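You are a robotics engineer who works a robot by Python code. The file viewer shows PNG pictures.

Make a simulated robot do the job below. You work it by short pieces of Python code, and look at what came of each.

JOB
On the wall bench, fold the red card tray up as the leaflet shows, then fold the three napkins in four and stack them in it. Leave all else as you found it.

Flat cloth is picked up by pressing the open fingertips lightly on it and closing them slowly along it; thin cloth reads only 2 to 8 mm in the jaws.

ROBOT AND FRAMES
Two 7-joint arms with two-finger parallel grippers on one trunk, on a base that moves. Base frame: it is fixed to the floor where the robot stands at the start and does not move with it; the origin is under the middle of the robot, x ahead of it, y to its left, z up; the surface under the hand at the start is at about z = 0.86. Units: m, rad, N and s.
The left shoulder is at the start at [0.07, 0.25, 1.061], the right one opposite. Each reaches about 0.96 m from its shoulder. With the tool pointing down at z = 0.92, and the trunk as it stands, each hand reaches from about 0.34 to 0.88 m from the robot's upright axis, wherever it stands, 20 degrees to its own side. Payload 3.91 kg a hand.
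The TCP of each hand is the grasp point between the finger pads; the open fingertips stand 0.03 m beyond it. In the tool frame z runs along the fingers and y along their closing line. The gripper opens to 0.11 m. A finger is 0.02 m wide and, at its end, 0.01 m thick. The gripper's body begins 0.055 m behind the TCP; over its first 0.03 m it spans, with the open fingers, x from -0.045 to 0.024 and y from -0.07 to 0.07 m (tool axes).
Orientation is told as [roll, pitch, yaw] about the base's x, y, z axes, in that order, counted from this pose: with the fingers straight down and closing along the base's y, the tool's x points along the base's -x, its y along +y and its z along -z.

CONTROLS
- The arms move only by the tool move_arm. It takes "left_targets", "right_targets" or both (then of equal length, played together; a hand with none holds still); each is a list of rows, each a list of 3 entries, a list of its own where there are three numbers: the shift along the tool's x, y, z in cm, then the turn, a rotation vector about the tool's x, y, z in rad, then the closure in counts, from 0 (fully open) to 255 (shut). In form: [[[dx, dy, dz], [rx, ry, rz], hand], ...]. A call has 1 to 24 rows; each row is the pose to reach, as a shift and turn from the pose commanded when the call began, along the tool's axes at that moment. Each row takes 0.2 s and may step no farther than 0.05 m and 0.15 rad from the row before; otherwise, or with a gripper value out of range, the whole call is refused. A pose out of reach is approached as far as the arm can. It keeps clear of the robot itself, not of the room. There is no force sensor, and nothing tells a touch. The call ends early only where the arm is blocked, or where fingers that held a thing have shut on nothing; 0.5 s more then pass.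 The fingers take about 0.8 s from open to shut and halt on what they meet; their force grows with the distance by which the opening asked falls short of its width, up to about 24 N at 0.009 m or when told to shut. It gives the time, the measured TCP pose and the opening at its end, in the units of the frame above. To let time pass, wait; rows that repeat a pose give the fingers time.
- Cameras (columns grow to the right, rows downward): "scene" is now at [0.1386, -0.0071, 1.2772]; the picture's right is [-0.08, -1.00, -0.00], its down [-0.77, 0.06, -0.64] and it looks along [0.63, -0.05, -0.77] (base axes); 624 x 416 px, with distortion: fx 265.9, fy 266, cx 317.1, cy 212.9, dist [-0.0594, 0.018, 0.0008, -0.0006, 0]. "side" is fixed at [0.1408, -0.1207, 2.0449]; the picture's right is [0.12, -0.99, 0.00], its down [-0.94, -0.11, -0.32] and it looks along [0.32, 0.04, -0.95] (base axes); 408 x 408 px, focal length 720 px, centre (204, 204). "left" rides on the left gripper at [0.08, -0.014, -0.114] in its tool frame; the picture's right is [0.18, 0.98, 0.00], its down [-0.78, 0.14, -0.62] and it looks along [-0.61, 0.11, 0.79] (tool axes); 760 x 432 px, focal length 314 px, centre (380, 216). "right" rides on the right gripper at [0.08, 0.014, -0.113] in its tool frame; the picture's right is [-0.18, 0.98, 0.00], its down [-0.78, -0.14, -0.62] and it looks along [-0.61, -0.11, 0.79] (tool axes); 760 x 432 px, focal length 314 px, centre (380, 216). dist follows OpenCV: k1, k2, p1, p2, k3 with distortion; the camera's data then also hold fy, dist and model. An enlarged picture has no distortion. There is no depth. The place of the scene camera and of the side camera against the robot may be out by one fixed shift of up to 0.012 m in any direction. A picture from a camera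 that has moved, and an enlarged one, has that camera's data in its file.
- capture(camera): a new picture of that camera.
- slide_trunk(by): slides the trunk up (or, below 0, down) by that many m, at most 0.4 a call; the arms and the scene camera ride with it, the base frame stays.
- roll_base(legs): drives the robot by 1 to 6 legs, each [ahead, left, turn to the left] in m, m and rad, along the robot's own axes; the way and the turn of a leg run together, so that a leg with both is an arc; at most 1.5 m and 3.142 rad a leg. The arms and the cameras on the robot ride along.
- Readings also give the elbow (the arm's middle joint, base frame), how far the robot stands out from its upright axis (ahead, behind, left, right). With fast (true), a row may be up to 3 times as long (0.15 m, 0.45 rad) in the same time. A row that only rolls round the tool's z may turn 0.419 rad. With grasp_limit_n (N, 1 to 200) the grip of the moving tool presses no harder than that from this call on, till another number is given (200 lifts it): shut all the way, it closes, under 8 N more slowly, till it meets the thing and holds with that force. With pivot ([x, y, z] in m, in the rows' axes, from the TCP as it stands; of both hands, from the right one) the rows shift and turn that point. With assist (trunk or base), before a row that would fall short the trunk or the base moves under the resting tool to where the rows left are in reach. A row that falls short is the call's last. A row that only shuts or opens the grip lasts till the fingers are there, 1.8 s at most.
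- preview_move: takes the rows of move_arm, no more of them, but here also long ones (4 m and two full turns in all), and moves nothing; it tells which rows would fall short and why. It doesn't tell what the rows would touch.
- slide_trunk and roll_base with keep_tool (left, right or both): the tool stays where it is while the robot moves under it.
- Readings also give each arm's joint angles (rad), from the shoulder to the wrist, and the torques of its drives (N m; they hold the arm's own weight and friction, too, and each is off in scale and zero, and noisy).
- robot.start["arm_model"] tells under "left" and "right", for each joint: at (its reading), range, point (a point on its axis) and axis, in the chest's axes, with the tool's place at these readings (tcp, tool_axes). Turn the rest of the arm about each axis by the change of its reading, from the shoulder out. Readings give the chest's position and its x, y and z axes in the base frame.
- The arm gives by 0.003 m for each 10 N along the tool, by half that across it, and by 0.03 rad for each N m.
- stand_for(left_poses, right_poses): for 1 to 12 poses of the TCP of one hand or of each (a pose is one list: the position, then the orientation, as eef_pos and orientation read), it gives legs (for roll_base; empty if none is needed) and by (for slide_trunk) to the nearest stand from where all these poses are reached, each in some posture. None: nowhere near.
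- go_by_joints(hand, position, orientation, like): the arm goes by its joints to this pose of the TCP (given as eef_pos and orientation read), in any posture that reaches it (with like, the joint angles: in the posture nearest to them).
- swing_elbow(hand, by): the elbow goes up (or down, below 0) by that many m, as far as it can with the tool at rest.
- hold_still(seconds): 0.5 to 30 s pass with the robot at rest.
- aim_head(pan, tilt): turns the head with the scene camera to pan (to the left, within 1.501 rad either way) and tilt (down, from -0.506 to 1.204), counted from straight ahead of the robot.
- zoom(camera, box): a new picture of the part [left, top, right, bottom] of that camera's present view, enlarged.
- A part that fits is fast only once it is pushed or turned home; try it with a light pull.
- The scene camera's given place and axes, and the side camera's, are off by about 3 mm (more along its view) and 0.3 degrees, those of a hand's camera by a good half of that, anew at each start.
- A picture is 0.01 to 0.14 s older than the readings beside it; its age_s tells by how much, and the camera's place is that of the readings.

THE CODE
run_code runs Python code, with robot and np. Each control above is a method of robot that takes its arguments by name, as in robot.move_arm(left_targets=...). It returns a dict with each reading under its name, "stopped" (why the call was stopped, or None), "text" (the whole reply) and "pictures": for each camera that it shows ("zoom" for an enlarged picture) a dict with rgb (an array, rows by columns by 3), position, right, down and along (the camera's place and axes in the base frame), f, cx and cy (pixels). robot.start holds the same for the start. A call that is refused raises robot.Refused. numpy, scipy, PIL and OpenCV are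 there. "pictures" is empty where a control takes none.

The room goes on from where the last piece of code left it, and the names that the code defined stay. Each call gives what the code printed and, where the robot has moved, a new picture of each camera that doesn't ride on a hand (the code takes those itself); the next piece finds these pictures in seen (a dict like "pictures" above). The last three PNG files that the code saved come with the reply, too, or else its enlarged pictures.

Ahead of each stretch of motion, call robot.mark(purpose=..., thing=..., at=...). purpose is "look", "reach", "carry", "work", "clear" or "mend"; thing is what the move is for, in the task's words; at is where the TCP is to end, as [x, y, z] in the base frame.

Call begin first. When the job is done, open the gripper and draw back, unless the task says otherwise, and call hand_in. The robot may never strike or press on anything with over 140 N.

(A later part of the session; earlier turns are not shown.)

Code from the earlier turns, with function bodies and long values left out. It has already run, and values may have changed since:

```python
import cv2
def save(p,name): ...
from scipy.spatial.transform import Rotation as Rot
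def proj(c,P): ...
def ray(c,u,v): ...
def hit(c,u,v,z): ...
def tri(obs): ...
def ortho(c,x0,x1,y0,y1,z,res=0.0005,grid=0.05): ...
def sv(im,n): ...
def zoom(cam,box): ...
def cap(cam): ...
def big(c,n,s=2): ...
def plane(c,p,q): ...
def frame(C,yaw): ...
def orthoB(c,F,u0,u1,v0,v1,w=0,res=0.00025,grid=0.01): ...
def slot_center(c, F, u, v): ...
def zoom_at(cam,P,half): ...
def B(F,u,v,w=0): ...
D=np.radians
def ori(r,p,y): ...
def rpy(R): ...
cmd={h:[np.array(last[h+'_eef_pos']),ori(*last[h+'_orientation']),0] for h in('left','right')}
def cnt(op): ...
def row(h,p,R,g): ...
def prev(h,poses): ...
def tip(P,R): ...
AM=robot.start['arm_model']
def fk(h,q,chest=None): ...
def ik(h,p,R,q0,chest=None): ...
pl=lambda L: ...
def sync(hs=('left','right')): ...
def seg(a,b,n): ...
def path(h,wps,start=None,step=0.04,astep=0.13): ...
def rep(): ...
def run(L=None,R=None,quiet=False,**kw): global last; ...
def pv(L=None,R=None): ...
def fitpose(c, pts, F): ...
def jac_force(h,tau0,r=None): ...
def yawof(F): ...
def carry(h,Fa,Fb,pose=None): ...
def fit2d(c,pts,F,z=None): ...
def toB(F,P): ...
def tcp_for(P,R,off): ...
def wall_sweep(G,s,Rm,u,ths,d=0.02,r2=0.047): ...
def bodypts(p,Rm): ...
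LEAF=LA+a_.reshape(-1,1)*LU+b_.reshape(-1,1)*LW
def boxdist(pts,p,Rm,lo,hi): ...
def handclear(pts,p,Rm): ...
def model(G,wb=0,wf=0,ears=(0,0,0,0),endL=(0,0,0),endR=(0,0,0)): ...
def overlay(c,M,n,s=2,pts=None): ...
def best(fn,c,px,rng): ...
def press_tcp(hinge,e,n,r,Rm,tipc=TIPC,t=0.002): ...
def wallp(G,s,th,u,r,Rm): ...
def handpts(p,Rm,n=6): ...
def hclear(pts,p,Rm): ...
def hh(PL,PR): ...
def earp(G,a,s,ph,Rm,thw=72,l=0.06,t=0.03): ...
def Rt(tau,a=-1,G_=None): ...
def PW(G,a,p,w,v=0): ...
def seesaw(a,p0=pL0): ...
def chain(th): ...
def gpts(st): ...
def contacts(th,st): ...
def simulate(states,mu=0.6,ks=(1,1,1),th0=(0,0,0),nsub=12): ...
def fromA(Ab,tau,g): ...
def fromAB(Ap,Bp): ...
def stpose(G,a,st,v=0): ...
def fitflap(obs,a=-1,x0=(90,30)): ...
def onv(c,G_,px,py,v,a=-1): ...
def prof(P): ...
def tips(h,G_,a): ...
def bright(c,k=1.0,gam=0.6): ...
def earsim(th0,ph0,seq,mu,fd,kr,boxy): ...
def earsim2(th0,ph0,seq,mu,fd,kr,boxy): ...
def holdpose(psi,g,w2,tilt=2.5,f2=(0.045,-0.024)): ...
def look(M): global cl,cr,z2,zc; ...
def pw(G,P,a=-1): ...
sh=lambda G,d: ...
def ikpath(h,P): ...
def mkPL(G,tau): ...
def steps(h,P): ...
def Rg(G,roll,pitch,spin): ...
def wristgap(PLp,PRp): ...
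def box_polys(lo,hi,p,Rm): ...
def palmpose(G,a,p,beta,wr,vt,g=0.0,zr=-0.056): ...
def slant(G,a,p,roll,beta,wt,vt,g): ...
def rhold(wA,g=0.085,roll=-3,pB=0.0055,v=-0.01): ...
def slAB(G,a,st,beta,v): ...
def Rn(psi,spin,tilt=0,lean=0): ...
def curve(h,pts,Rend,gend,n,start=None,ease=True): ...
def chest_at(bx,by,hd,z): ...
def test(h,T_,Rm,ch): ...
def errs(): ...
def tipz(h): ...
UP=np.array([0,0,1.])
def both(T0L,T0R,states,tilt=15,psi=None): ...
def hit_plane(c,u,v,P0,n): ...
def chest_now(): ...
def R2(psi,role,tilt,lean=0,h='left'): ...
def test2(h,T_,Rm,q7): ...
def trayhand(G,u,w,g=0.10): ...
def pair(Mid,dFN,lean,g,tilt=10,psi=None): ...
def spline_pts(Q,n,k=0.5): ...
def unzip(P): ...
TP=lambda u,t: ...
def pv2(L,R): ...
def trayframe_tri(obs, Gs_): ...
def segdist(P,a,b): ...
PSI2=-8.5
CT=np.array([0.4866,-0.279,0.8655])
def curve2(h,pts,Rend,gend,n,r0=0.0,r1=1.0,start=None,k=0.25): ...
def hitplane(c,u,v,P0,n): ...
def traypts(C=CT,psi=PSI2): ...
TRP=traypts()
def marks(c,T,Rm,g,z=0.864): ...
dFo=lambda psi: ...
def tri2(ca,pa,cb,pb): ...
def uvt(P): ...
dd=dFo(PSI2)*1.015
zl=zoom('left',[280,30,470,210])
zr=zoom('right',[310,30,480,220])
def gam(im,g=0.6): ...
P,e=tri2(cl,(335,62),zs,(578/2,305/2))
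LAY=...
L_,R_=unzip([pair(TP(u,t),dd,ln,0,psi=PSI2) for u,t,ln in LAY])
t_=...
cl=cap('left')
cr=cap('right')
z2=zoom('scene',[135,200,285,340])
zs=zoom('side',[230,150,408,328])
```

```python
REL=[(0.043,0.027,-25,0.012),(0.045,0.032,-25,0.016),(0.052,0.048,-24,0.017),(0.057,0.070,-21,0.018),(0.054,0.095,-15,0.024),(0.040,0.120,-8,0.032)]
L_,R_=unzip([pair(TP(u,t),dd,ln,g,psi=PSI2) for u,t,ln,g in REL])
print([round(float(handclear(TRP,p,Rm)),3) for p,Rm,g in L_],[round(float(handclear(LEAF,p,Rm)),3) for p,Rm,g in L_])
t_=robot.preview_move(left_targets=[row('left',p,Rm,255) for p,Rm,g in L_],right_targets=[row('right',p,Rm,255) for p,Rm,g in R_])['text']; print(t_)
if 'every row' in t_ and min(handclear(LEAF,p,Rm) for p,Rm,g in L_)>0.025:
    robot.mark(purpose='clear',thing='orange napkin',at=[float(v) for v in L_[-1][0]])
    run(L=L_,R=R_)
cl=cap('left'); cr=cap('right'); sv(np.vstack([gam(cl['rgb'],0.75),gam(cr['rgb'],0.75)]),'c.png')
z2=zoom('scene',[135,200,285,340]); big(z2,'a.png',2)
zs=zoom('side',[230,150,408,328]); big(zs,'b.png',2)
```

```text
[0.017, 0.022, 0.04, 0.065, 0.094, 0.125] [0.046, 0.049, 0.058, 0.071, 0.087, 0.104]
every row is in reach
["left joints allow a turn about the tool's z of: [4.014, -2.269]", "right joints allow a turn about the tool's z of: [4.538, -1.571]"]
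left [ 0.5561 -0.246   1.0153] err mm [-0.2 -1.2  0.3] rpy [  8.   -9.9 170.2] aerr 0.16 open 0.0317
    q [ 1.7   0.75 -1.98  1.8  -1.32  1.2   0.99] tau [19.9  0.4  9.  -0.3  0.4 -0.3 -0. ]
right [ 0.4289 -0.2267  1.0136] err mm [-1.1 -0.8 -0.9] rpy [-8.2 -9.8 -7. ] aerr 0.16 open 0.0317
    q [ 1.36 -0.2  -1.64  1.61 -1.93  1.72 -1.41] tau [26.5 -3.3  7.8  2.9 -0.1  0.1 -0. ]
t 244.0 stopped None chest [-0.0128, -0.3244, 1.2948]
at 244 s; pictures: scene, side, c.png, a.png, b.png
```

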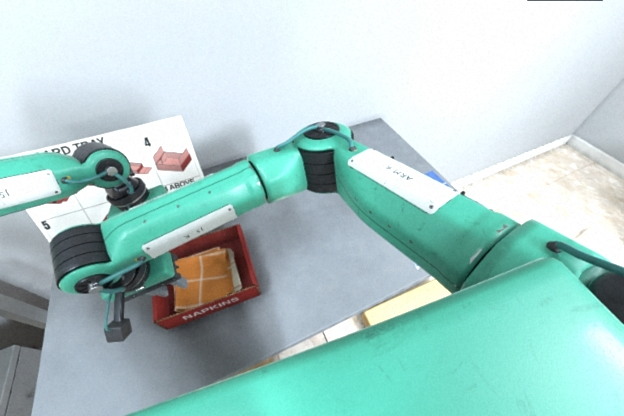

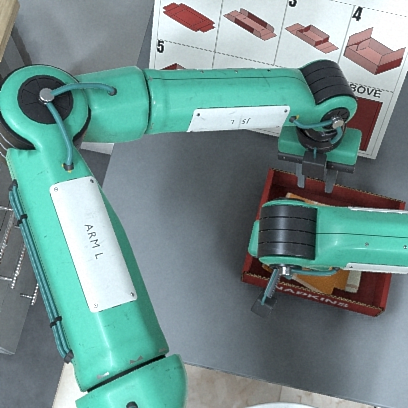

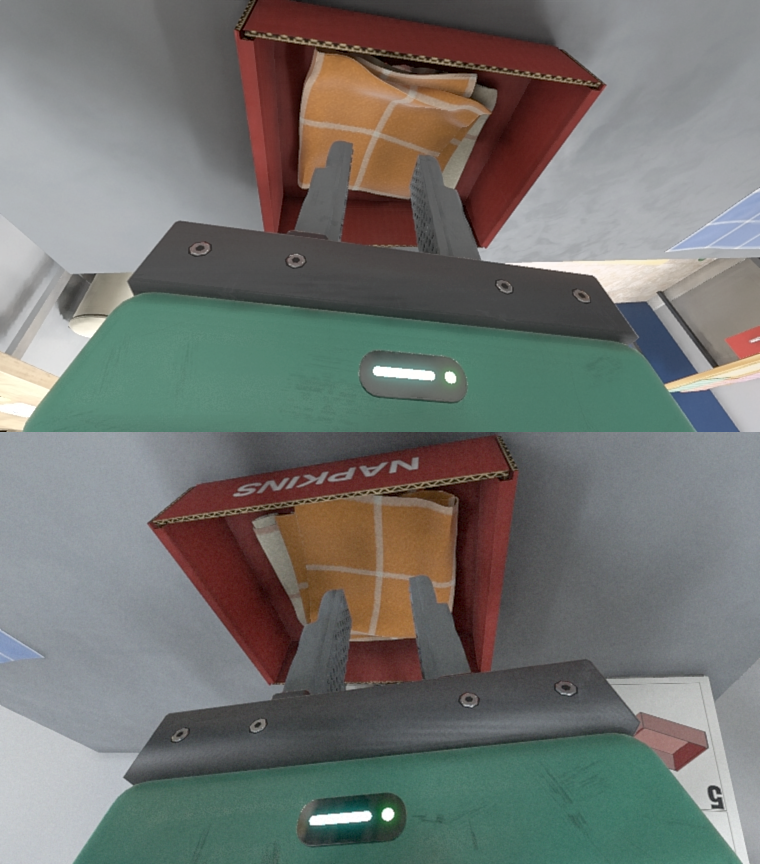

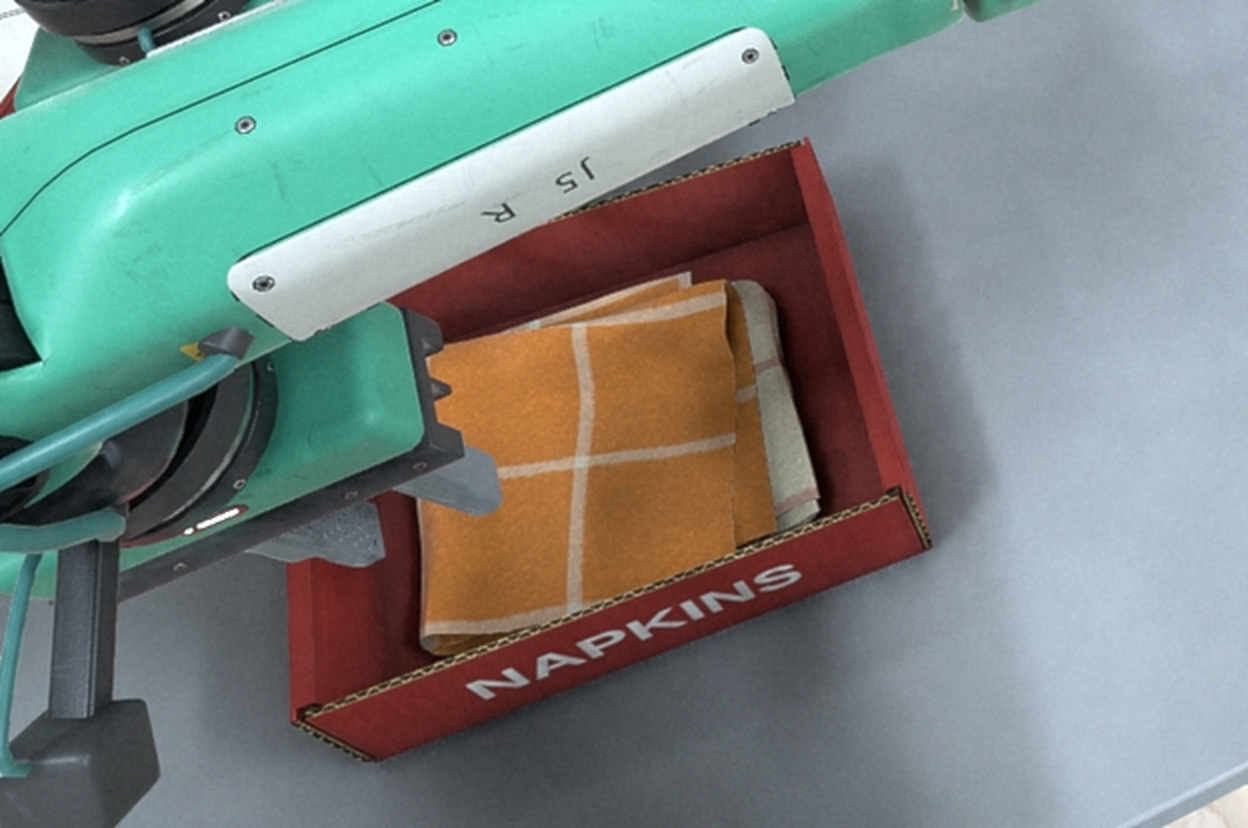

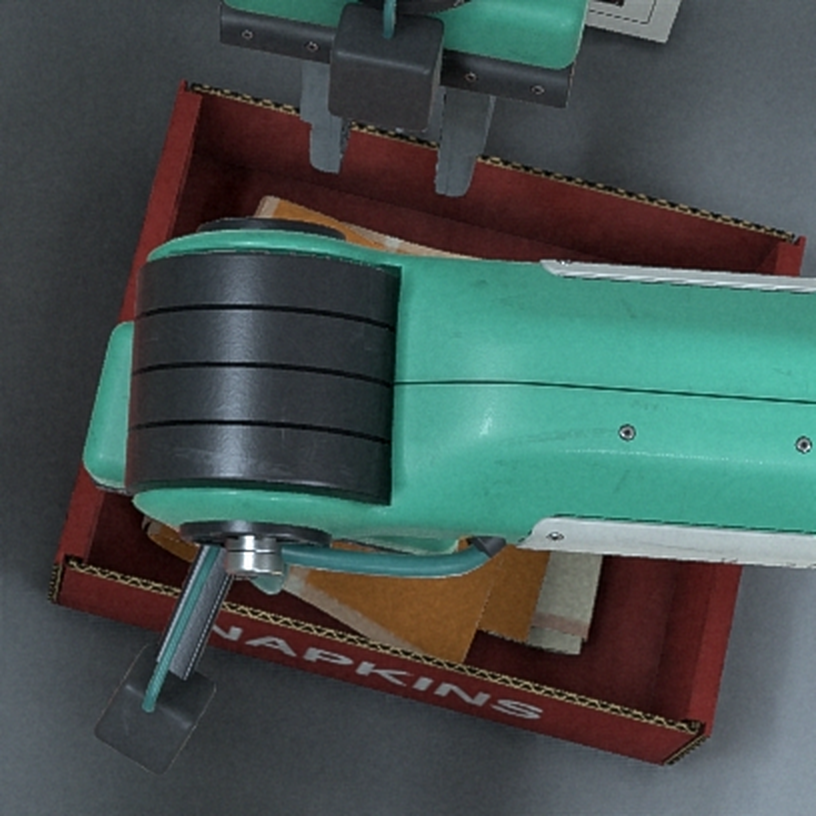

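```python
print(np.round(AM['left']['range'],2).tolist())
BX=np.array([-0.0219,-0.3273,0])
def rotb(p,Rm,deg):
    A=Rot.from_euler('z',D(deg)).as_matrix(); return BX+A@(p-BX),A@Rm
PSb=-6.1
TLb=np.array([0.3665,-0.806,0.8625]); TRb=np.array([0.3415,-1.039,0.8635])
RLb=Rn(PSb,90,-15); RRb=Rn(PSb,-90,15)
qL0=np.array([1.5,0.0,-1.8,1.5,-1.5,1.2,0.3]); qR0=np.array([1.7,1.0,-2.1,1.6,-1.3,1.2,-0.8])
for turn in(0,8,12,16,20,24):
    out=[]
    for h,T,Rm,q0 in(('left',TLb,RLb,qL0),('right',TRb,RRb,qR0)):
        for up in(0,0.15):
            p,A=rotb(tip(T+up*UP,Rm),Rm,turn); q,e1,e2=ik(h,p,A,q0); out.append((h,up,q.round(2).tolist(),round(e1,4),round(e2,3)))
    print(turn); [print('  ',o) for o in out]
```

```text
[[-1.15, 2.97], [-0.4, 2.57], [-2.57, 2.57], [0.03, 2.51], [-2.86, 2.86], [-2.01, 2.01], [-3.0, 3.0]]
0
   ('left', 0, [1.04, -0.35, -1.57, 1.06, -2.1, 1.07, -0.03], np.float64(0.0397), np.float64(0.163))
   ('left', 0.15, [1.37, -0.35, -1.57, 1.18, -1.8, 1.16, 0.07], np.float64(0.0343), np.float64(0.148))
   ('right', 0, [1.46, 1.29, -2.06, 1.23, -1.09, 1.07, -1.93], np.float64(0.0), np.float64(0.0))
   ('right', 0.15, [1.79, 1.43, -2.02, 1.39, -1.23, 1.4, -1.78], np.float64(0.0), np.float64(0.0))
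8
   ('left', 0, [1.11, -0.35, -1.58, 0.94, -2.02, 1.16, -0.01], np.float64(0.006), np.float64(0.026))
   ('left', 0.15, [1.51, -0.35, -1.7, 1.07, -1.6, 1.19, 0.11], np.float64(0.0), np.float64(0.0))
   ('right', 0, [1.42, 1.08, -1.97, 1.14, -1.11, 1.12, -1.92], np.float64(0.0), np.float64(0.0))
   ('right', 0.15, [1.73, 1.19, -1.99, 1.3, -1.17, 1.37, -1.79], np.float64(0.0), np.float64(0.0))
12
   ('left', 0, [1.32, -0.32, -1.9, 0.98, -1.66, 0.98, 0.1], np.float64(0.0), np.float64(0.0))
   ('left', 0.15, [1.55, -0.26, -1.75, 1.16, -1.56, 1.15, 0.17], np.float64(0.0), np.float64(0.0))
   ('right', 0, [1.4, 0.97, -1.94, 1.08, -1.12, 1.15, -1.92], np.float64(0.0), np.float64(0.0))
   ('right', 0.15, [1.69, 1.08, -1.96, 1.25, -1.16, 1.37, -1.8], np.float64(0.0), np.float64(0.0))
16
   ('left', 0, [1.34, -0.23, -1.9, 1.07, -1.69, 0.97, 0.18], np.float64(0.0), np.float64(0.0))
   ('left', 0.15, [1.57, -0.17, -1.76, 1.24, -1.58, 1.14, 0.23], np.float64(0.0), np.float64(0.0))
   ('right', 0, [1.39, 0.86, -1.92, 1.01, -1.13, 1.18, -1.94], np.float64(0.0), np.float64(0.0))
   ('right', 0.15, [1.66, 0.96, -1.93, 1.18, -1.15, 1.38, -1.81], np.float64(0.0), np.float64(0.0))
20
   ('left', 0, [1.36, -0.13, -1.9, 1.15, -1.72, 0.96, 0.25], np.float64(0.0), np.float64(0.0))
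   ('left', 0.15, [1.58, -0.08, -1.77, 1.31, -1.59, 1.13, 0.29], np.float64(0.0), np.float64(0.0))
   ('right', 0, [1.38, 0.74, -1.9, 0.93, -1.13, 1.21, -1.96], np.float64(0.0), np.float64(0.0))
   ('right', 0.15, [1.64, 0.84, -1.91, 1.11, -1.14, 1.4, -1.83], np.float64(0.0), np.float64(0.0))
24
   ('left', 0, [1.37, -0.04, -1.91, 1.23, -1.74, 0.95, 0.32], np.float64(0.0), np.float64(0.0))
   ('left', 0.15, [1.59, 0.02, -1.78, 1.39, -1.61, 1.13, 0.35], np.float64(0.0), np.float64(0.0))
   ('right', 0, [1.37, 0.62, -1.88, 0.83, -1.14, 1.24, -1.99], np.float64(0.0), np.float64(0.0))
   ('right', 0.15, [1.62, 0.72, -1.88, 1.03, -1.13, 1.42, -1.86], np.float64(0.0), np.float64(0.0))
at 244 s; pictures: none, as the robot has not moved
```

```python
print([round(float(handclear(LEAF,*rotb(cmd['left'][0],cmd['left'][1],-a))),3) for a in(0,3,6,9,12,15)])
robot.mark(purpose='reach',thing='blue napkin',at=[float(v) for v in tip(TLb,RLb)])
last=robot.roll_base(legs=[[0,0,-float(D(15))]]); sync(); rep(); print(last['robot x, y, heading'],last['stopped'])
```

```text
[0.104, 0.096, 0.089, 0.084, 0.081, 0.086]
left [ 0.5568 -0.397   1.0153] err mm [0. 0. 0.] rpy [  8.   -9.9 155.2] aerr 0.0 open 0.0317
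    q [ 1.7   0.75 -1.98  1.8  -1.32  1.2   0.99] tau [21.   1.4  8.8 -1.4  0.3 -0.2 -0.1]
right [ 0.4393 -0.3455  1.0133] err mm [0. 0. 0.] rpy [ -8.2  -9.8 -21.9] aerr 0.0 open 0.0317
    q [ 1.36 -0.2  -1.64  1.61 -1.93  1.72 -1.41] tau [27.2 -3.9  7.9  2.5 -0.1  0.1  0. ]
t 245.7 stopped None chest [-0.0129, -0.3263, 1.2949]
[-0.0195, -0.3264, -0.464] None
at 246 s; pictures: scene, side
```

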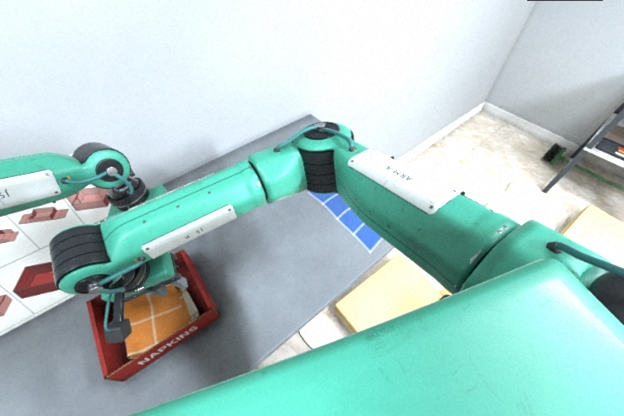

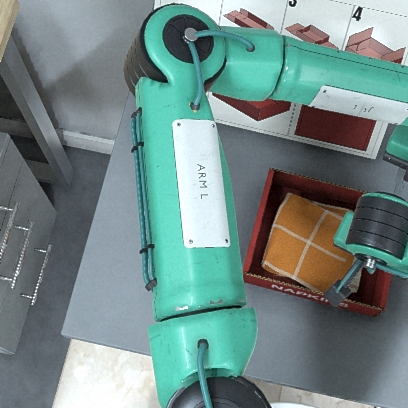

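```python
g0=cnt(0.04)
n=22
R_=curve2('right',[np.array([0.40,-0.55,1.02]),np.array([0.36,-0.85,0.995]),np.array([0.343,-1.01,0.965]),tip(TRb+0.035*UP,RRb)],RRb,g0,n,r0=0.2,r1=0.95)
w=4
L_=[tuple(cmd['left'])]*w+curve2('left',[np.array([0.52,-0.52,1.015]),np.array([0.43,-0.70,0.985]),np.array([0.378,-0.78,0.958]),tip(TLb+0.035*UP,RLb)],RLb,g0,n-w,r0=0.1,r1=1.0)
print(steps('left',L_),steps('right',R_)); print(hh(L_,R_)); pv2(L_,R_)
print(min(handclear(LEAF,p,Rm) for p,Rm,g in L_))
```

```text
(np.float64(0.033), 0.081) (np.float64(0.041), 0.083)
[0.053 0.048 0.043 0.038 0.03  0.018 0.013 0.029 0.042 0.051 0.057 0.058
 0.067 0.078 0.068 0.07  0.058 0.035 0.039 0.056 0.07  0.082]
22 every row is in reach
0.08743790854382145
at 246 s; pictures: scene, side
```

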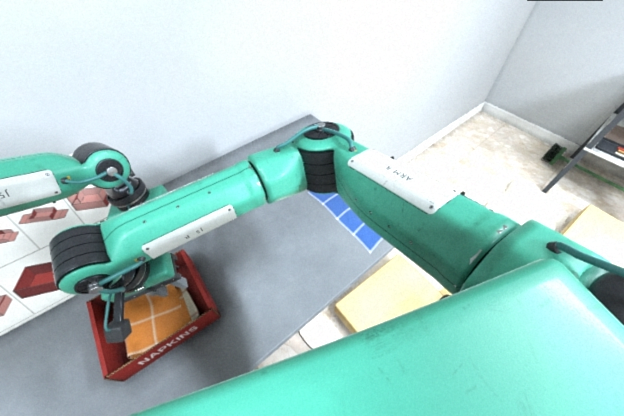

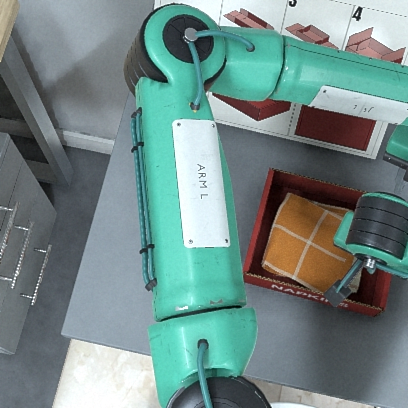

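```python
R_=curve2('right',[np.array([0.375,-0.47,1.02]),np.array([0.335,-0.65,1.015]),np.array([0.335,-0.86,0.995]),np.array([0.340,-1.01,0.965]),tip(TRb+0.035*UP,RRb)],RRb,g0,n,r0=0.22,r1=0.95)
w=5
L_=[tuple(cmd['left'])]*w+curve2('left',[np.array([0.525,-0.52,1.015]),np.array([0.44,-0.69,0.985]),np.array([0.382,-0.775,0.958]),tip(TLb+0.035*UP,RLb)],RLb,g0,n-w,r0=0.1,r1=1.0)
print(steps('left',L_),steps('right',R_)); print(hh(L_,R_)); pv2(L_,R_)
print(ikpath('right',R_)[[0,4,8,12,16,-1]].round(2))
```

```text
(np.float64(0.035), 0.086) (np.float64(0.041), 0.085)
[0.062 0.065 0.067 0.069 0.069 0.066 0.065 0.071 0.087 0.099 0.105 0.106
 0.101 0.1   0.1   0.087 0.082 0.052 0.044 0.059 0.072 0.082]
22 every row is in reach
[[ 1.36 -0.13 -1.64  1.68 -1.93  1.72 -1.4 ]
 [ 1.37  0.15 -1.64  1.98 -1.93  1.72 -1.37]
 [ 1.33  0.58 -1.57  2.12 -1.88  1.63 -1.34]
 [ 1.29  0.93 -1.5   1.97 -1.76  1.48 -1.52]
 [ 1.27  1.03 -1.44  1.59 -1.58  1.44 -1.7 ]
 [ 1.18  0.94 -1.41  1.08 -1.44  1.39 -1.85]]
at 246 s; pictures: scene, side
```

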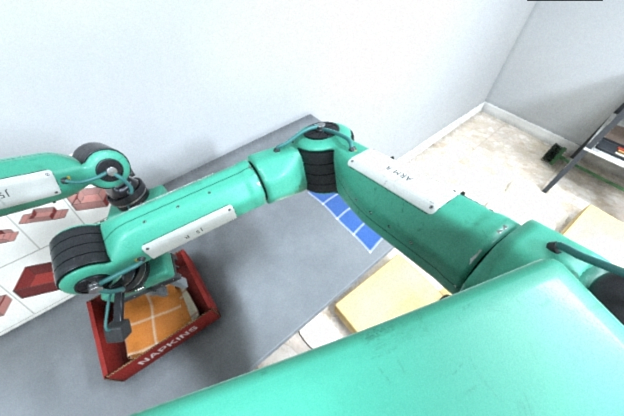

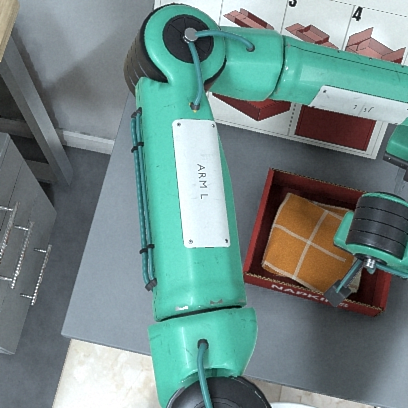

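```python
robot.mark(purpose='reach',thing='blue napkin',at=[float(v) for v in tip(TLb,RLb)])
run(L=L_,R=R_)
cl=cap('left'); cr=cap('right')
sv(cv2.resize(np.vstack([marks(cl,TLb,RLb,0.04,0.8625),marks(cr,TRb,RRb,0.04,0.863)]),None,fx=1.5,fy=1.5,interpolation=cv2.INTER_CUBIC),'c.png')
sv(np.hstack([ortho(cl,0.27,0.47,-0.93,-0.76,0.8625,res=0.0003,grid=0.02),ortho(cr,0.25,0.45,-1.09,-0.92,0.8635,res=0.0003,grid=0.02)]),'b.png')
```

```text
["left joints allow a turn about the tool's z of: [3.142, -2.793]", "right joints allow a turn about the tool's z of: [4.887, -1.047]"]
left [ 0.368  -0.7971  0.9272] err mm [0.7 1.2 0.7] rpy [-0.1 14.8 83.8] aerr 0.2 open 0.0407
    q [ 1.44 -0.23 -1.92  1.13 -1.61  0.97  0.2 ] tau [23.4  0.   7.7 -0.9  0.2 -0.5  0. ]
right [ 0.3405 -1.0458  0.9288] err mm [-0.2  0.9  1.3] rpy [  0.1  14.9 -96. ] aerr 0.18 open 0.0407
    q [ 1.17  0.95 -1.38  1.13 -1.46  1.4  -1.82] tau [28.4  6.3  7.   1.9  0.3  0.1 -0. ]
t 251.4 stopped None chest [-0.0147, -0.3305, 1.2951]
at 251 s; pictures: scene, side, c.png, b.png
```

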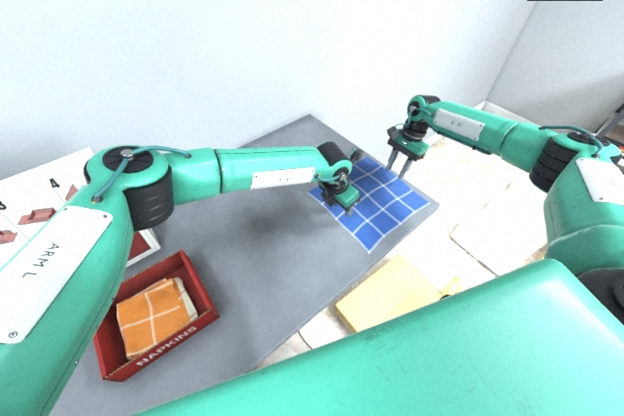

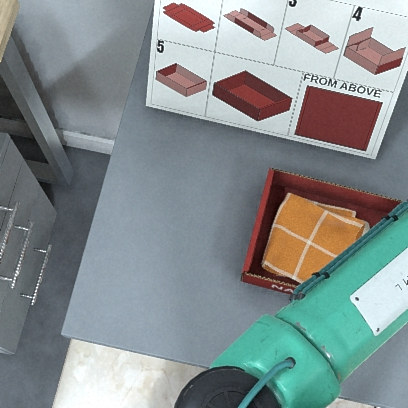

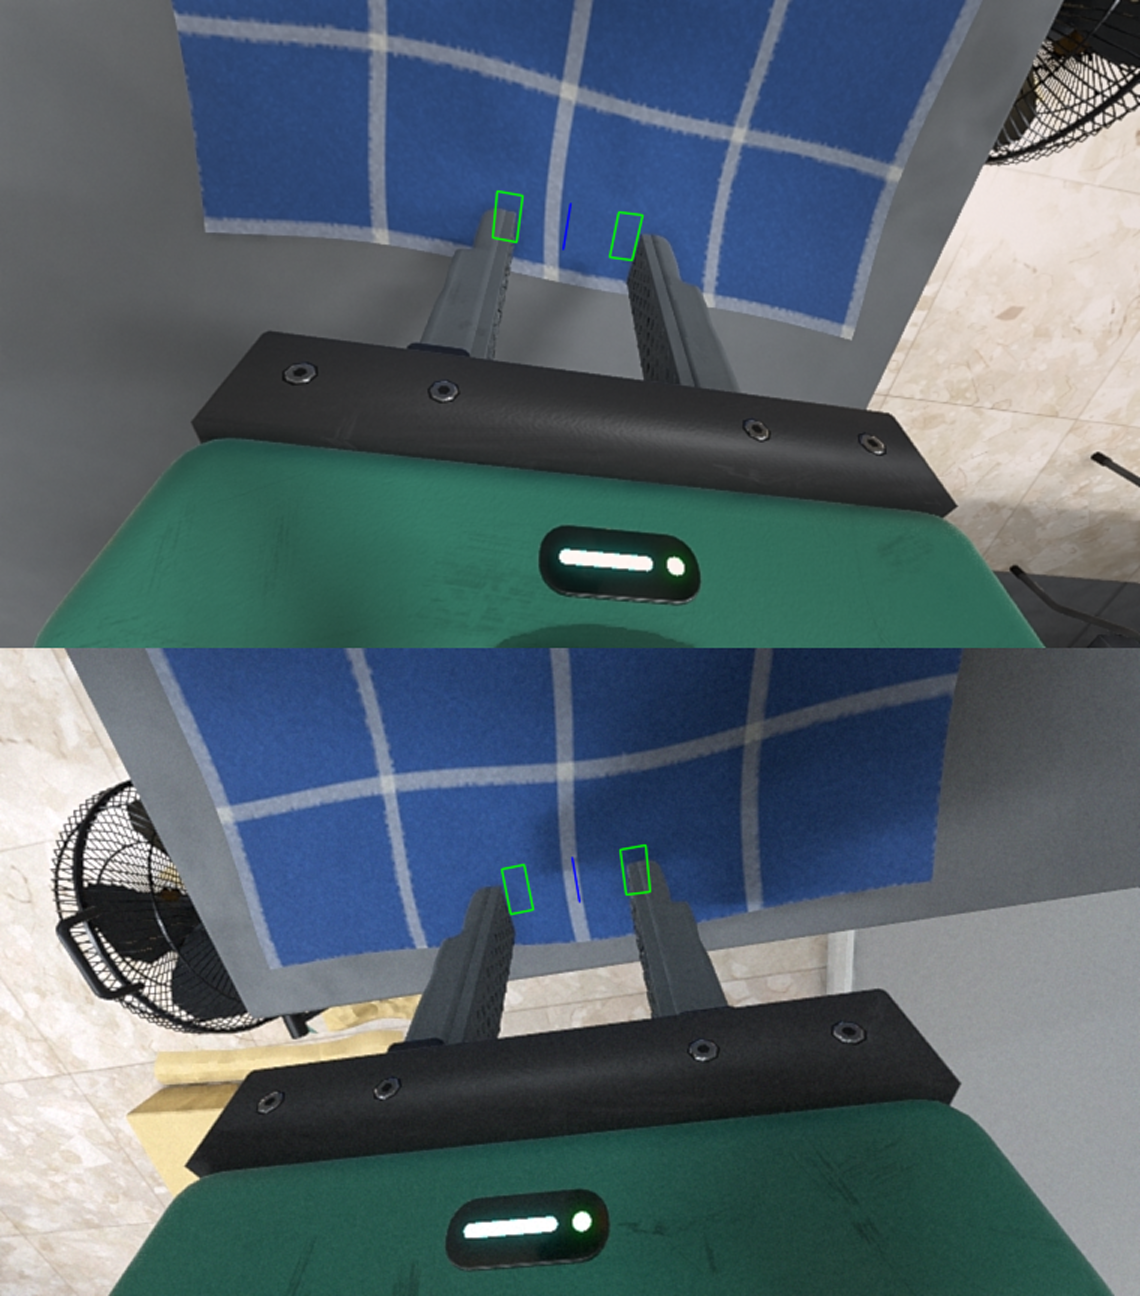

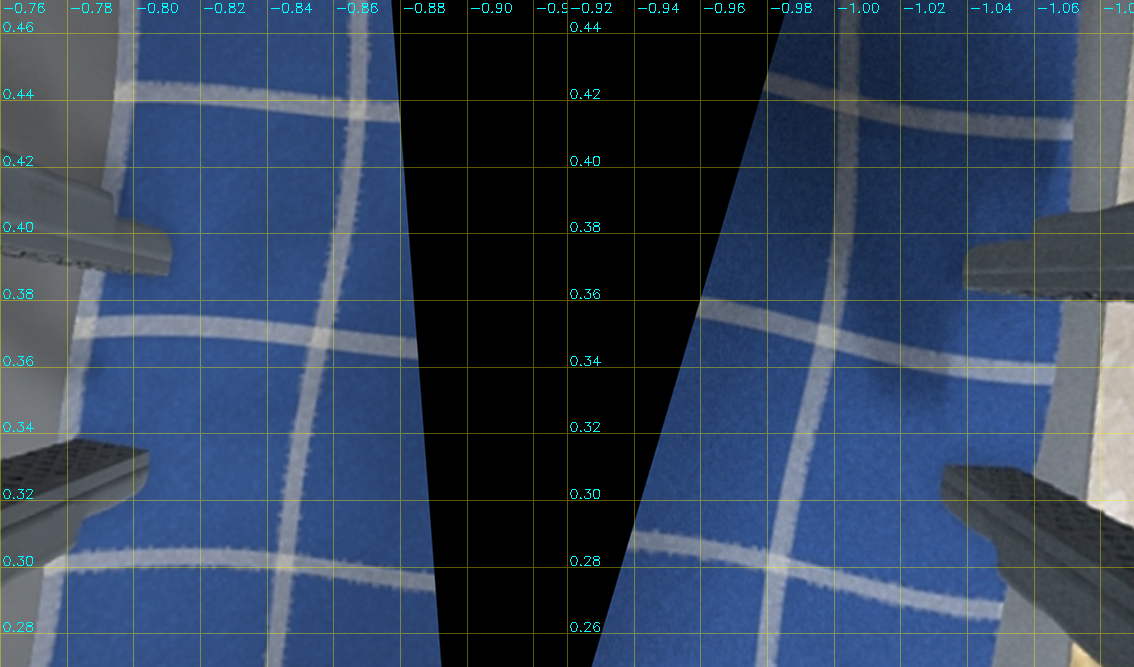

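```python
FLb=hit(cl,205/1.5,232/1.5,0.8625); NLb=hit(cl,850/1.5,338/1.5,0.8625)
NRb=hit(cr,273/1.5,(967-648)/1.5,0.8635); FRb=hit(cr,932/1.5,(880-648)/1.5,0.8635)
print(FLb,NLb,(FLb+NLb)/2,np.linalg.norm(FLb-NLb)); print(FRb,NRb,(FRb+NRb)/2,np.linalg.norm(FRb-NRb))
print(hit(cl,551/1.5,279/1.5,0.8625),hit(cl,381/1.5,243/1.5,0.8625),hit(cl,709/1.5,306/1.5,0.8625))
print(hit(cr,583/1.5,(940-648)/1.5,0.8635),hit(cr,421/1.5,(948-648)/1.5,0.8635),hit(cr,755/1.5,(910-648)/1.5,0.8635))
```

```text
[ 0.51209631 -0.79529315  0.8625    ] [ 0.22927915 -0.760877    0.8625    ] [ 0.37068773 -0.77808507  0.8625    ] 0.28490351666536223
[ 0.48026128 -1.07732092  0.8635    ] [ 0.1950456  -1.04072847  0.8635    ] [ 0.33765344 -1.05902469  0.8635    ] 0.28755345635517954
[ 0.3718029  -0.78270495  0.8625    ] [ 0.44280542 -0.79463266  0.8625    ] [ 0.2999028  -0.77365051  0.8625    ]
[ 0.33765735 -1.06539946  0.8635    ] [ 0.26633923 -1.0501278   0.8635    ] [ 0.41099534 -1.07134192  0.8635    ]
at 251 s; pictures: none, as the robot has not moved
```

```python
PSb=-8.0
RLb=Rn(PSb,90,-15); RRb=Rn(PSb,-90,15)
TLb=np.array([0.371,-0.807,0.8632]); TRb=np.array([0.3385,-1.042,0.866])
L_=[(tip(TLb+h*UP,RLb),RLb,g0) for h in(0.018,0.006,0.0)]
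R_=[(tip(TRb+h*UP,RRb),RRb,g0) for h in(0.018,0.006,0.0)]
run(L=L_,R=R_); print(tipz('left'),tipz('right'),errs())
cl=cap('left'); cr=cap('right'); sv(np.vstack([cl['rgb'],cr['rgb']]),'c.png')
```

```text
["left joints allow a turn about the tool's z of: [2.967, -2.967]", "right joints allow a turn about the tool's z of: [4.887, -1.047]"]
left [ 0.3726 -0.7984  0.8952] err mm [0.5 0.9 3. ] rpy [-0.3 15.1 81.9] aerr 0.29 open 0.0398
    q [ 1.38 -0.25 -1.94  1.06 -1.62  0.94  0.12] tau [19.9  0.2  5.2 -0.8  0.  -0.2 -0.1]
right [ 0.337  -1.0486  0.8984] err mm [-0.4  1.1  3.4] rpy [  0.3  15.1 -98. ] aerr 0.31 open 0.038
    q [ 1.15  0.93 -1.42  1.08 -1.44  1.33 -1.83] tau [24.2  6.8  5.8  0.8 -0.  -0.1  0. ]
t 253.0 stopped None chest [-0.0156, -0.3295, 1.2941]
[0.8635, 0.8637] [0.8669, 0.8667] {'left': [0.5, 0.9, 3.0], 'right': [-0.4, 1.1, 3.4]}
at 253 s; pictures: scene, side, c.png
```

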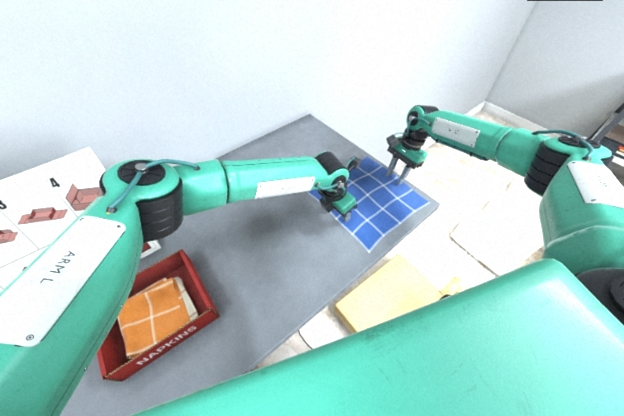

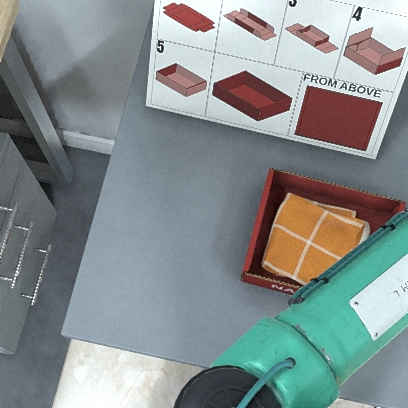

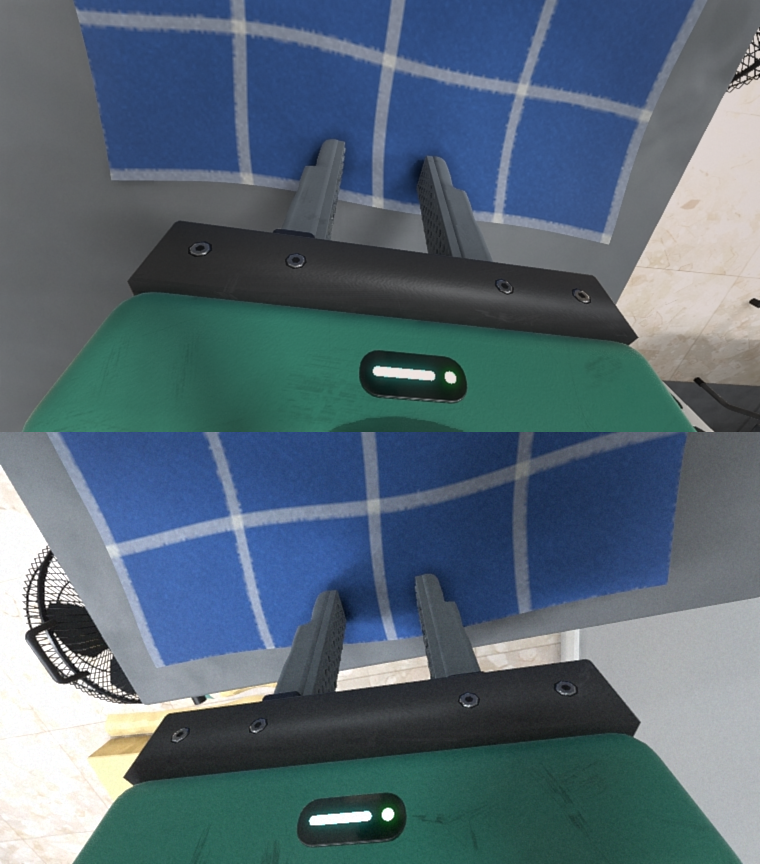

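```python
TLb=TLb+0.001*UP; TRb=TRb+0.0013*UP
ops=np.linspace(0.04,0,7)[1:]
L_=[(tip(TLb,RLb),RLb,cnt(o)) for o in ops]; R_=[(tip(TRb,RRb),RRb,cnt(o)) for o in ops]
run(L=L_,R=R_); print(tipz('left'),tipz('right'),errs())
cl=cap('left'); cr=cap('right'); sv(np.vstack([gam(cl['rgb'],0.8),gam(cr['rgb'],0.8)]),'c.png')
z2=zoom('scene',[300,140,450,260]); big(z2,'a.png',2)
```

```text
["left joints allow a turn about the tool's z of: [2.967, -2.967]", "right joints allow a turn about the tool's z of: [4.887, -1.047]"]
left [ 0.3727 -0.7988  0.8952] err mm [0.6 0.5 2. ] rpy [-0.1 14.8 82. ] aerr 0.22 open 0.0021
    q [ 1.38 -0.25 -1.94  1.06 -1.61  0.94  0.12] tau [21.1 -0.6  6.4 -1.1  0.2 -0.4 -0.1]
right [ 0.3373 -1.049   0.8985] err mm [-0.1  0.7  2.2] rpy [  0.1  15.  -98. ] aerr 0.13 open 0.0021
    q [ 1.15  0.93 -1.42  1.08 -1.44  1.34 -1.83] tau [26.7  6.6  6.   1.1  0.1 -0.1  0. ]
t 255.5 stopped None chest [-0.0154, -0.3299, 1.2941]
[0.8636, 0.8636] [0.8669, 0.8669] {'left': [0.6, 0.5, 2.0], 'right': [-0.1, 0.7, 2.2]}
at 256 s; pictures: scene, side, c.png, a.png
```

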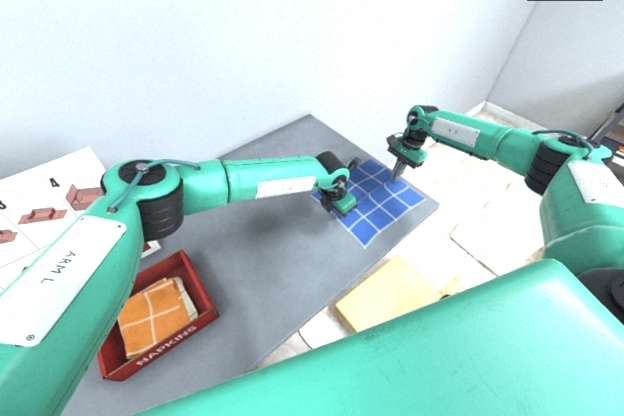

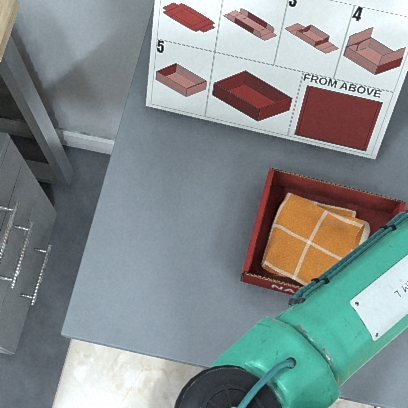

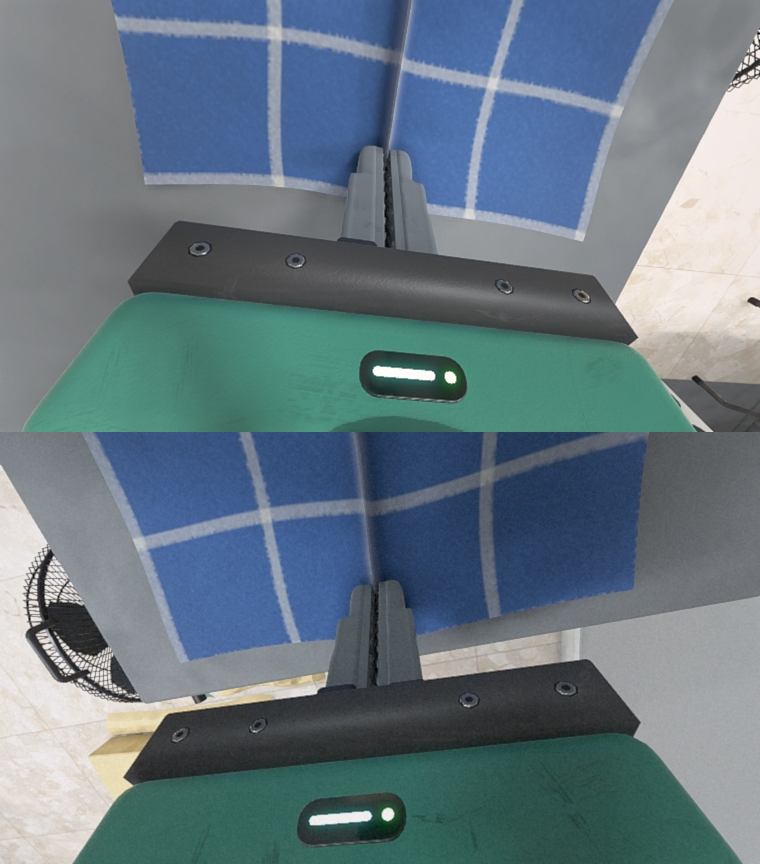

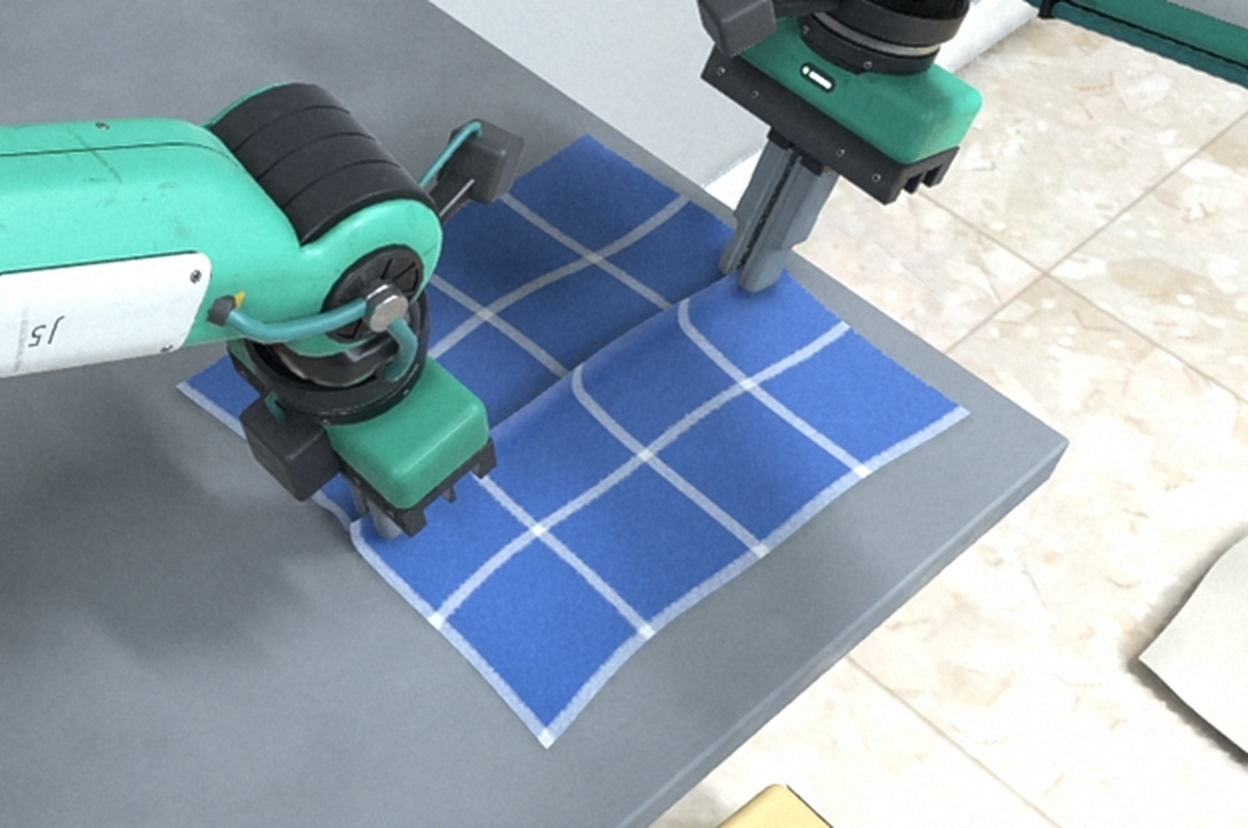

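```python
fb=np.array([np.cos(D(PSb)),np.sin(D(PSb)),0]); lb=np.array([-np.sin(D(PSb)),np.cos(D(PSb)),0])
Q=[(0,0,0.001),(0,0.0,0.04),(-0.003,0.008,0.09),(-0.012,0.04,0.138),(-0.028,0.11,0.152),(-0.045,0.20,0.150),(-0.055,0.26,0.140)]
S=spline_pts(Q,17,k=0.8)
L_,R_=[],[]
for f,l,u in S:
    a,b=both(TLb+l*lb,TRb+l*lb,[(f,u,0,0,0.0015*min(1,u/0.1))],psi=PSb); L_+=a; R_+=b
T0Lb=TLb+0.26*lb+0.0008*UP; T0Rb=TRb+0.26*lb
stb=[(-0.042,0.127,2),(-0.020,0.113,7),(0.004,0.095,14),(0.027,0.074,21),(0.047,0.052,28),(0.066,0.034,35),(0.081,0.020,42),(0.090,0.013,48),(0.092,0.012,49)]
L2,R2_=both(T0Lb,T0Rb,[(f,u,ln,0,0.0015) for f,u,ln in stb],psi=PSb)
print(steps('left',L_),steps('right',R_)); pv2(L_+L2,R_+R2_)
print(L_[-1][0],R_[-1][0],L2[-1][0],R2_[-1][0])
print(min(handclear(TRP,p,Rm) for p,Rm,g in L_+L2))
print(ikpath('left',L_+L2)[[0,8,16,20,-1]].round(2)); print(ikpath('right',R_+R2_)[[0,8,16,20,-1]].round(2))
```

```text
(np.float64(0.042), 0.0) (np.float64(0.042), 0.0)
26 right hand would fall short: row 23, 24 (row 23: joint 6 at its end (1 is at the shoulder); short by 0.009 m and 0.07 rad; no clear posture reaches the last pose from here; it does with the base 0.1 m ahead and 0.0 to the left; it does with the tool turned by [-0.175, -0.489, -0.087] rad about the base axes; with assist the robot looks for a place from which the rows are in reach)
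[ 0.35400964 -0.53270137  1.03317777] [ 0.31893088 -0.78605019  1.03627777] [ 0.52123602 -0.55620351  0.89601113] [ 0.48615726 -0.80955233  0.89831113]
0.09410555825949228
[[ 1.38 -0.25 -1.94  1.05 -1.61  0.94  0.11]
 [ 1.66  0.03 -1.84  1.62 -1.59  1.05  0.36]
 [ 1.71  0.38 -1.94  2.12 -1.77  1.01  0.56]
 [ 1.46  0.47 -1.84  1.7  -1.3   1.02 -0.1 ]
 [ 1.2   0.29 -1.68  0.98 -0.88  1.46 -0.61]]
[[ 1.15  0.92 -1.42  1.06 -1.44  1.35 -1.83]
 [ 1.32  1.09 -1.38  1.56 -1.43  1.5  -1.45]
 [ 1.28  1.04 -1.42  1.96 -1.52  1.4  -1.01]
 [ 1.28  0.65 -1.5   1.36 -1.4   1.65 -1.15]
 [ 1.3  -0.01 -2.52  0.18 -0.56  1.96 -1.65]]
at 256 s; pictures: scene, side
```

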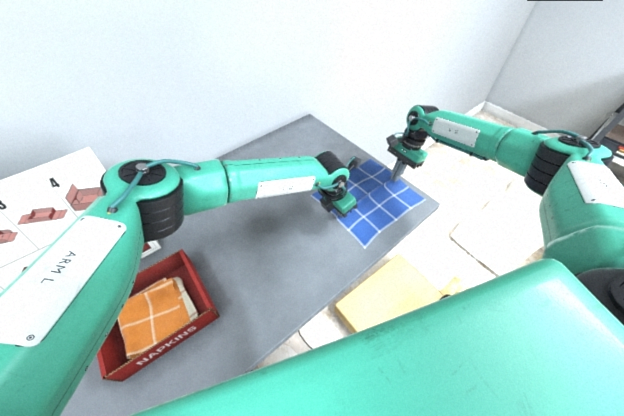

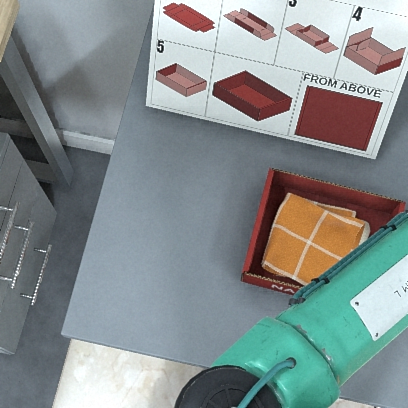

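```python
def hv(ps): return np.array([np.cos(D(ps)),np.sin(D(ps)),0]),np.array([-np.sin(D(ps)),np.cos(D(ps)),0])
PSw=-17.0; fw,lw=hv(PSw)
Mb0=(TLb+TRb)/2; half=np.linalg.norm((TLb-TRb)[:2])/2; print(half,np.degrees(np.arctan2((TLb-TRb)[1],(TLb-TRb)[0]))-90)
zL,zR=0.865,0.8675
Mstart=np.array([0.297,-0.645,0]); Mw=Mstart+0.055*fw
def ends(M,ps):
    f,l=hv(ps); return np.array([*(M+half*l)[:2],zL]),np.array([*(M-half*l)[:2],zR])
Q=[np.r_[Mb0[:2],0.0],np.r_[Mb0[:2],0.04],np.r_[Mb0[:2]+[-0.002,0.008],0.09],np.r_[Mb0[:2]+[-0.008,0.042],0.138],np.r_[Mb0[:2]+[-0.022,0.115],0.152],np.r_[Mb0[:2]+[-0.042,0.21],0.150],np.r_[Mstart[:2],0.139]]
n=17; S=spline_pts(Q,n,k=0.8); L_,R_=[],[]
for i,s in enumerate(S):
    a=np.clip((s[1]-Mb0[1]-0.01)/(Mstart[1]-Mb0[1]-0.01),0,1); ps=PSb+(PSw-PSb)*a
    A,Bm=ends(np.r_[s[:2],0],ps); a_,b_=both(A,Bm,[(0,s[2],0,0,0.0015*min(1,s[2]/0.1))],psi=ps); L_+=a_; R_+=b_
T0Lb,T0Rb=ends(Mw,PSw)
L2,R2_=both(T0Lb,T0Rb,[(f,u,ln,0,0.0015) for f,u,ln in stb],psi=PSw)
relb=[(0.093,0.016,49,0.012),(0.097,0.022,49,0.018),(0.111,0.035,47,0.02),(0.123,0.052,41,0.03),(0.125,0.075,34,0.045)]
L3,R3=both(T0Lb,T0Rb,[(f,u,ln,g,0.0015) for f,u,ln,g in relb],psi=PSw)
print(steps('left',L_+L2),steps('right',R_+R2_)); pv2(L_+L2+L3,R_+R2_+R3)
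print(L_[0][0]-cmd['left'][0],R_[0][0]-cmd['right'][0])
print(L_[-1][0],R_[-1][0],L2[-1][0],R2_[-1][0])
print(ikpath('left',L_+L2+L3)[[0,8,16,20,25,28]].round(2)); print(ikpath('right',R_+R2_+R3)[[0,8,16,20,25,28]].round(2))
cs_=cap('scene'); print([hit(cs_,u,v,0.861).round(3) for u,v in((438,204),(300,328),(370,266))])
```

```text
0.11861834807482356 -7.873938131725623
(np.float64(0.043), 0.122) (np.float64(0.045), 0.122)
31 every row is in reach
[0.00026911 0.00003956 0.0058892 ] [-0.00026911 -0.00003956  0.0052892 ]
[ 0.33438935 -0.52270496  1.03297777] [ 0.25961065 -0.76729504  1.03547777] [ 0.49588034 -0.57207771  0.89601113] [ 0.42110165 -0.8166678   0.89851113]
[[ 1.38 -0.25 -1.94  1.05 -1.61  0.94  0.1 ]
 [ 1.66  0.05 -1.84  1.65 -1.58  1.05  0.31]
 [ 1.7   0.38 -1.93  2.16 -1.76  1.    0.43]
 [ 1.46  0.42 -1.84  1.7  -1.28  1.07 -0.21]
 [ 1.22  0.21 -1.71  0.94 -0.89  1.53 -0.68]
 [ 1.26  0.21 -1.71  0.93 -0.9   1.55 -0.68]]
[[ 1.15  0.92 -1.42  1.06 -1.44  1.34 -1.83]
 [ 1.31  1.14 -1.38  1.65 -1.43  1.47 -1.37]
 [ 1.25  1.18 -1.42  2.16 -1.57  1.33 -0.79]
 [ 1.23  0.83 -1.49  1.61 -1.38  1.57 -0.94]
 [ 1.22  0.33 -1.68  0.66 -1.18  1.96 -1.27]
 [ 1.28  0.32 -1.72  0.63 -1.13  1.95 -1.29]]
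[array([ 0.179, -1.055,  0.861]), array([ 0.224, -0.495,  0.861]), array([ 0.204, -0.734,  0.861])]
at 256 s; pictures: scene, side
```

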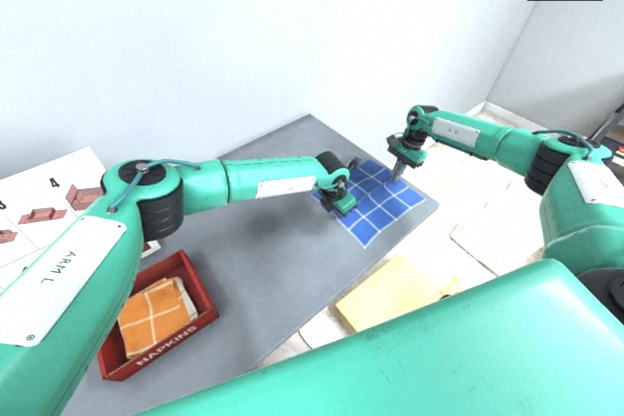

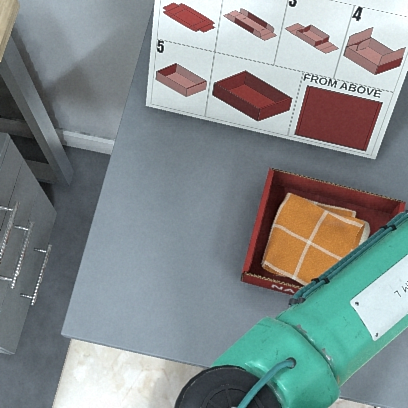

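```python
robot.mark(purpose='work',thing='blue napkin (first fold)',at=[float(v) for v in L2[-1][0]])
run(L=L_,R=R_)
cl=cap('left'); cr=cap('right'); sv(np.vstack([gam(cl['rgb'],0.8),gam(cr['rgb'],0.8)]),'c.png')
z2=zoom('scene',[230,190,410,330]); big(z2,'a.png',2)
```

```text
["left joints allow a turn about the tool's z of: [3.491, -2.618]", "right joints allow a turn about the tool's z of: [3.665, -2.094]"]
left [ 0.3353 -0.5216  1.0339] err mm [0.9 1.1 0.9] rpy [ 0.1 15.  73.3] aerr 0.28 open 0.0021
    q [ 1.71  0.38 -1.94  2.17 -1.76  1.    0.44] tau [20.4  2.   7.8  0.7  0.2 -0.1 -0. ]
right [ 0.2598 -0.7664  1.0366] err mm [0.2 0.9 1.1] rpy [  -0.2   15.1 -106.9] aerr 0.25 open 0.0021
    q [ 1.24  1.18 -1.41  2.17 -1.57  1.34 -0.78] tau [18.4  5.7  7.3  1.6  0.  -0.  -0. ]
t 259.3 stopped None chest [-0.0148, -0.3287, 1.2957]
at 260 s; pictures: scene, side, c.png, a.png
```

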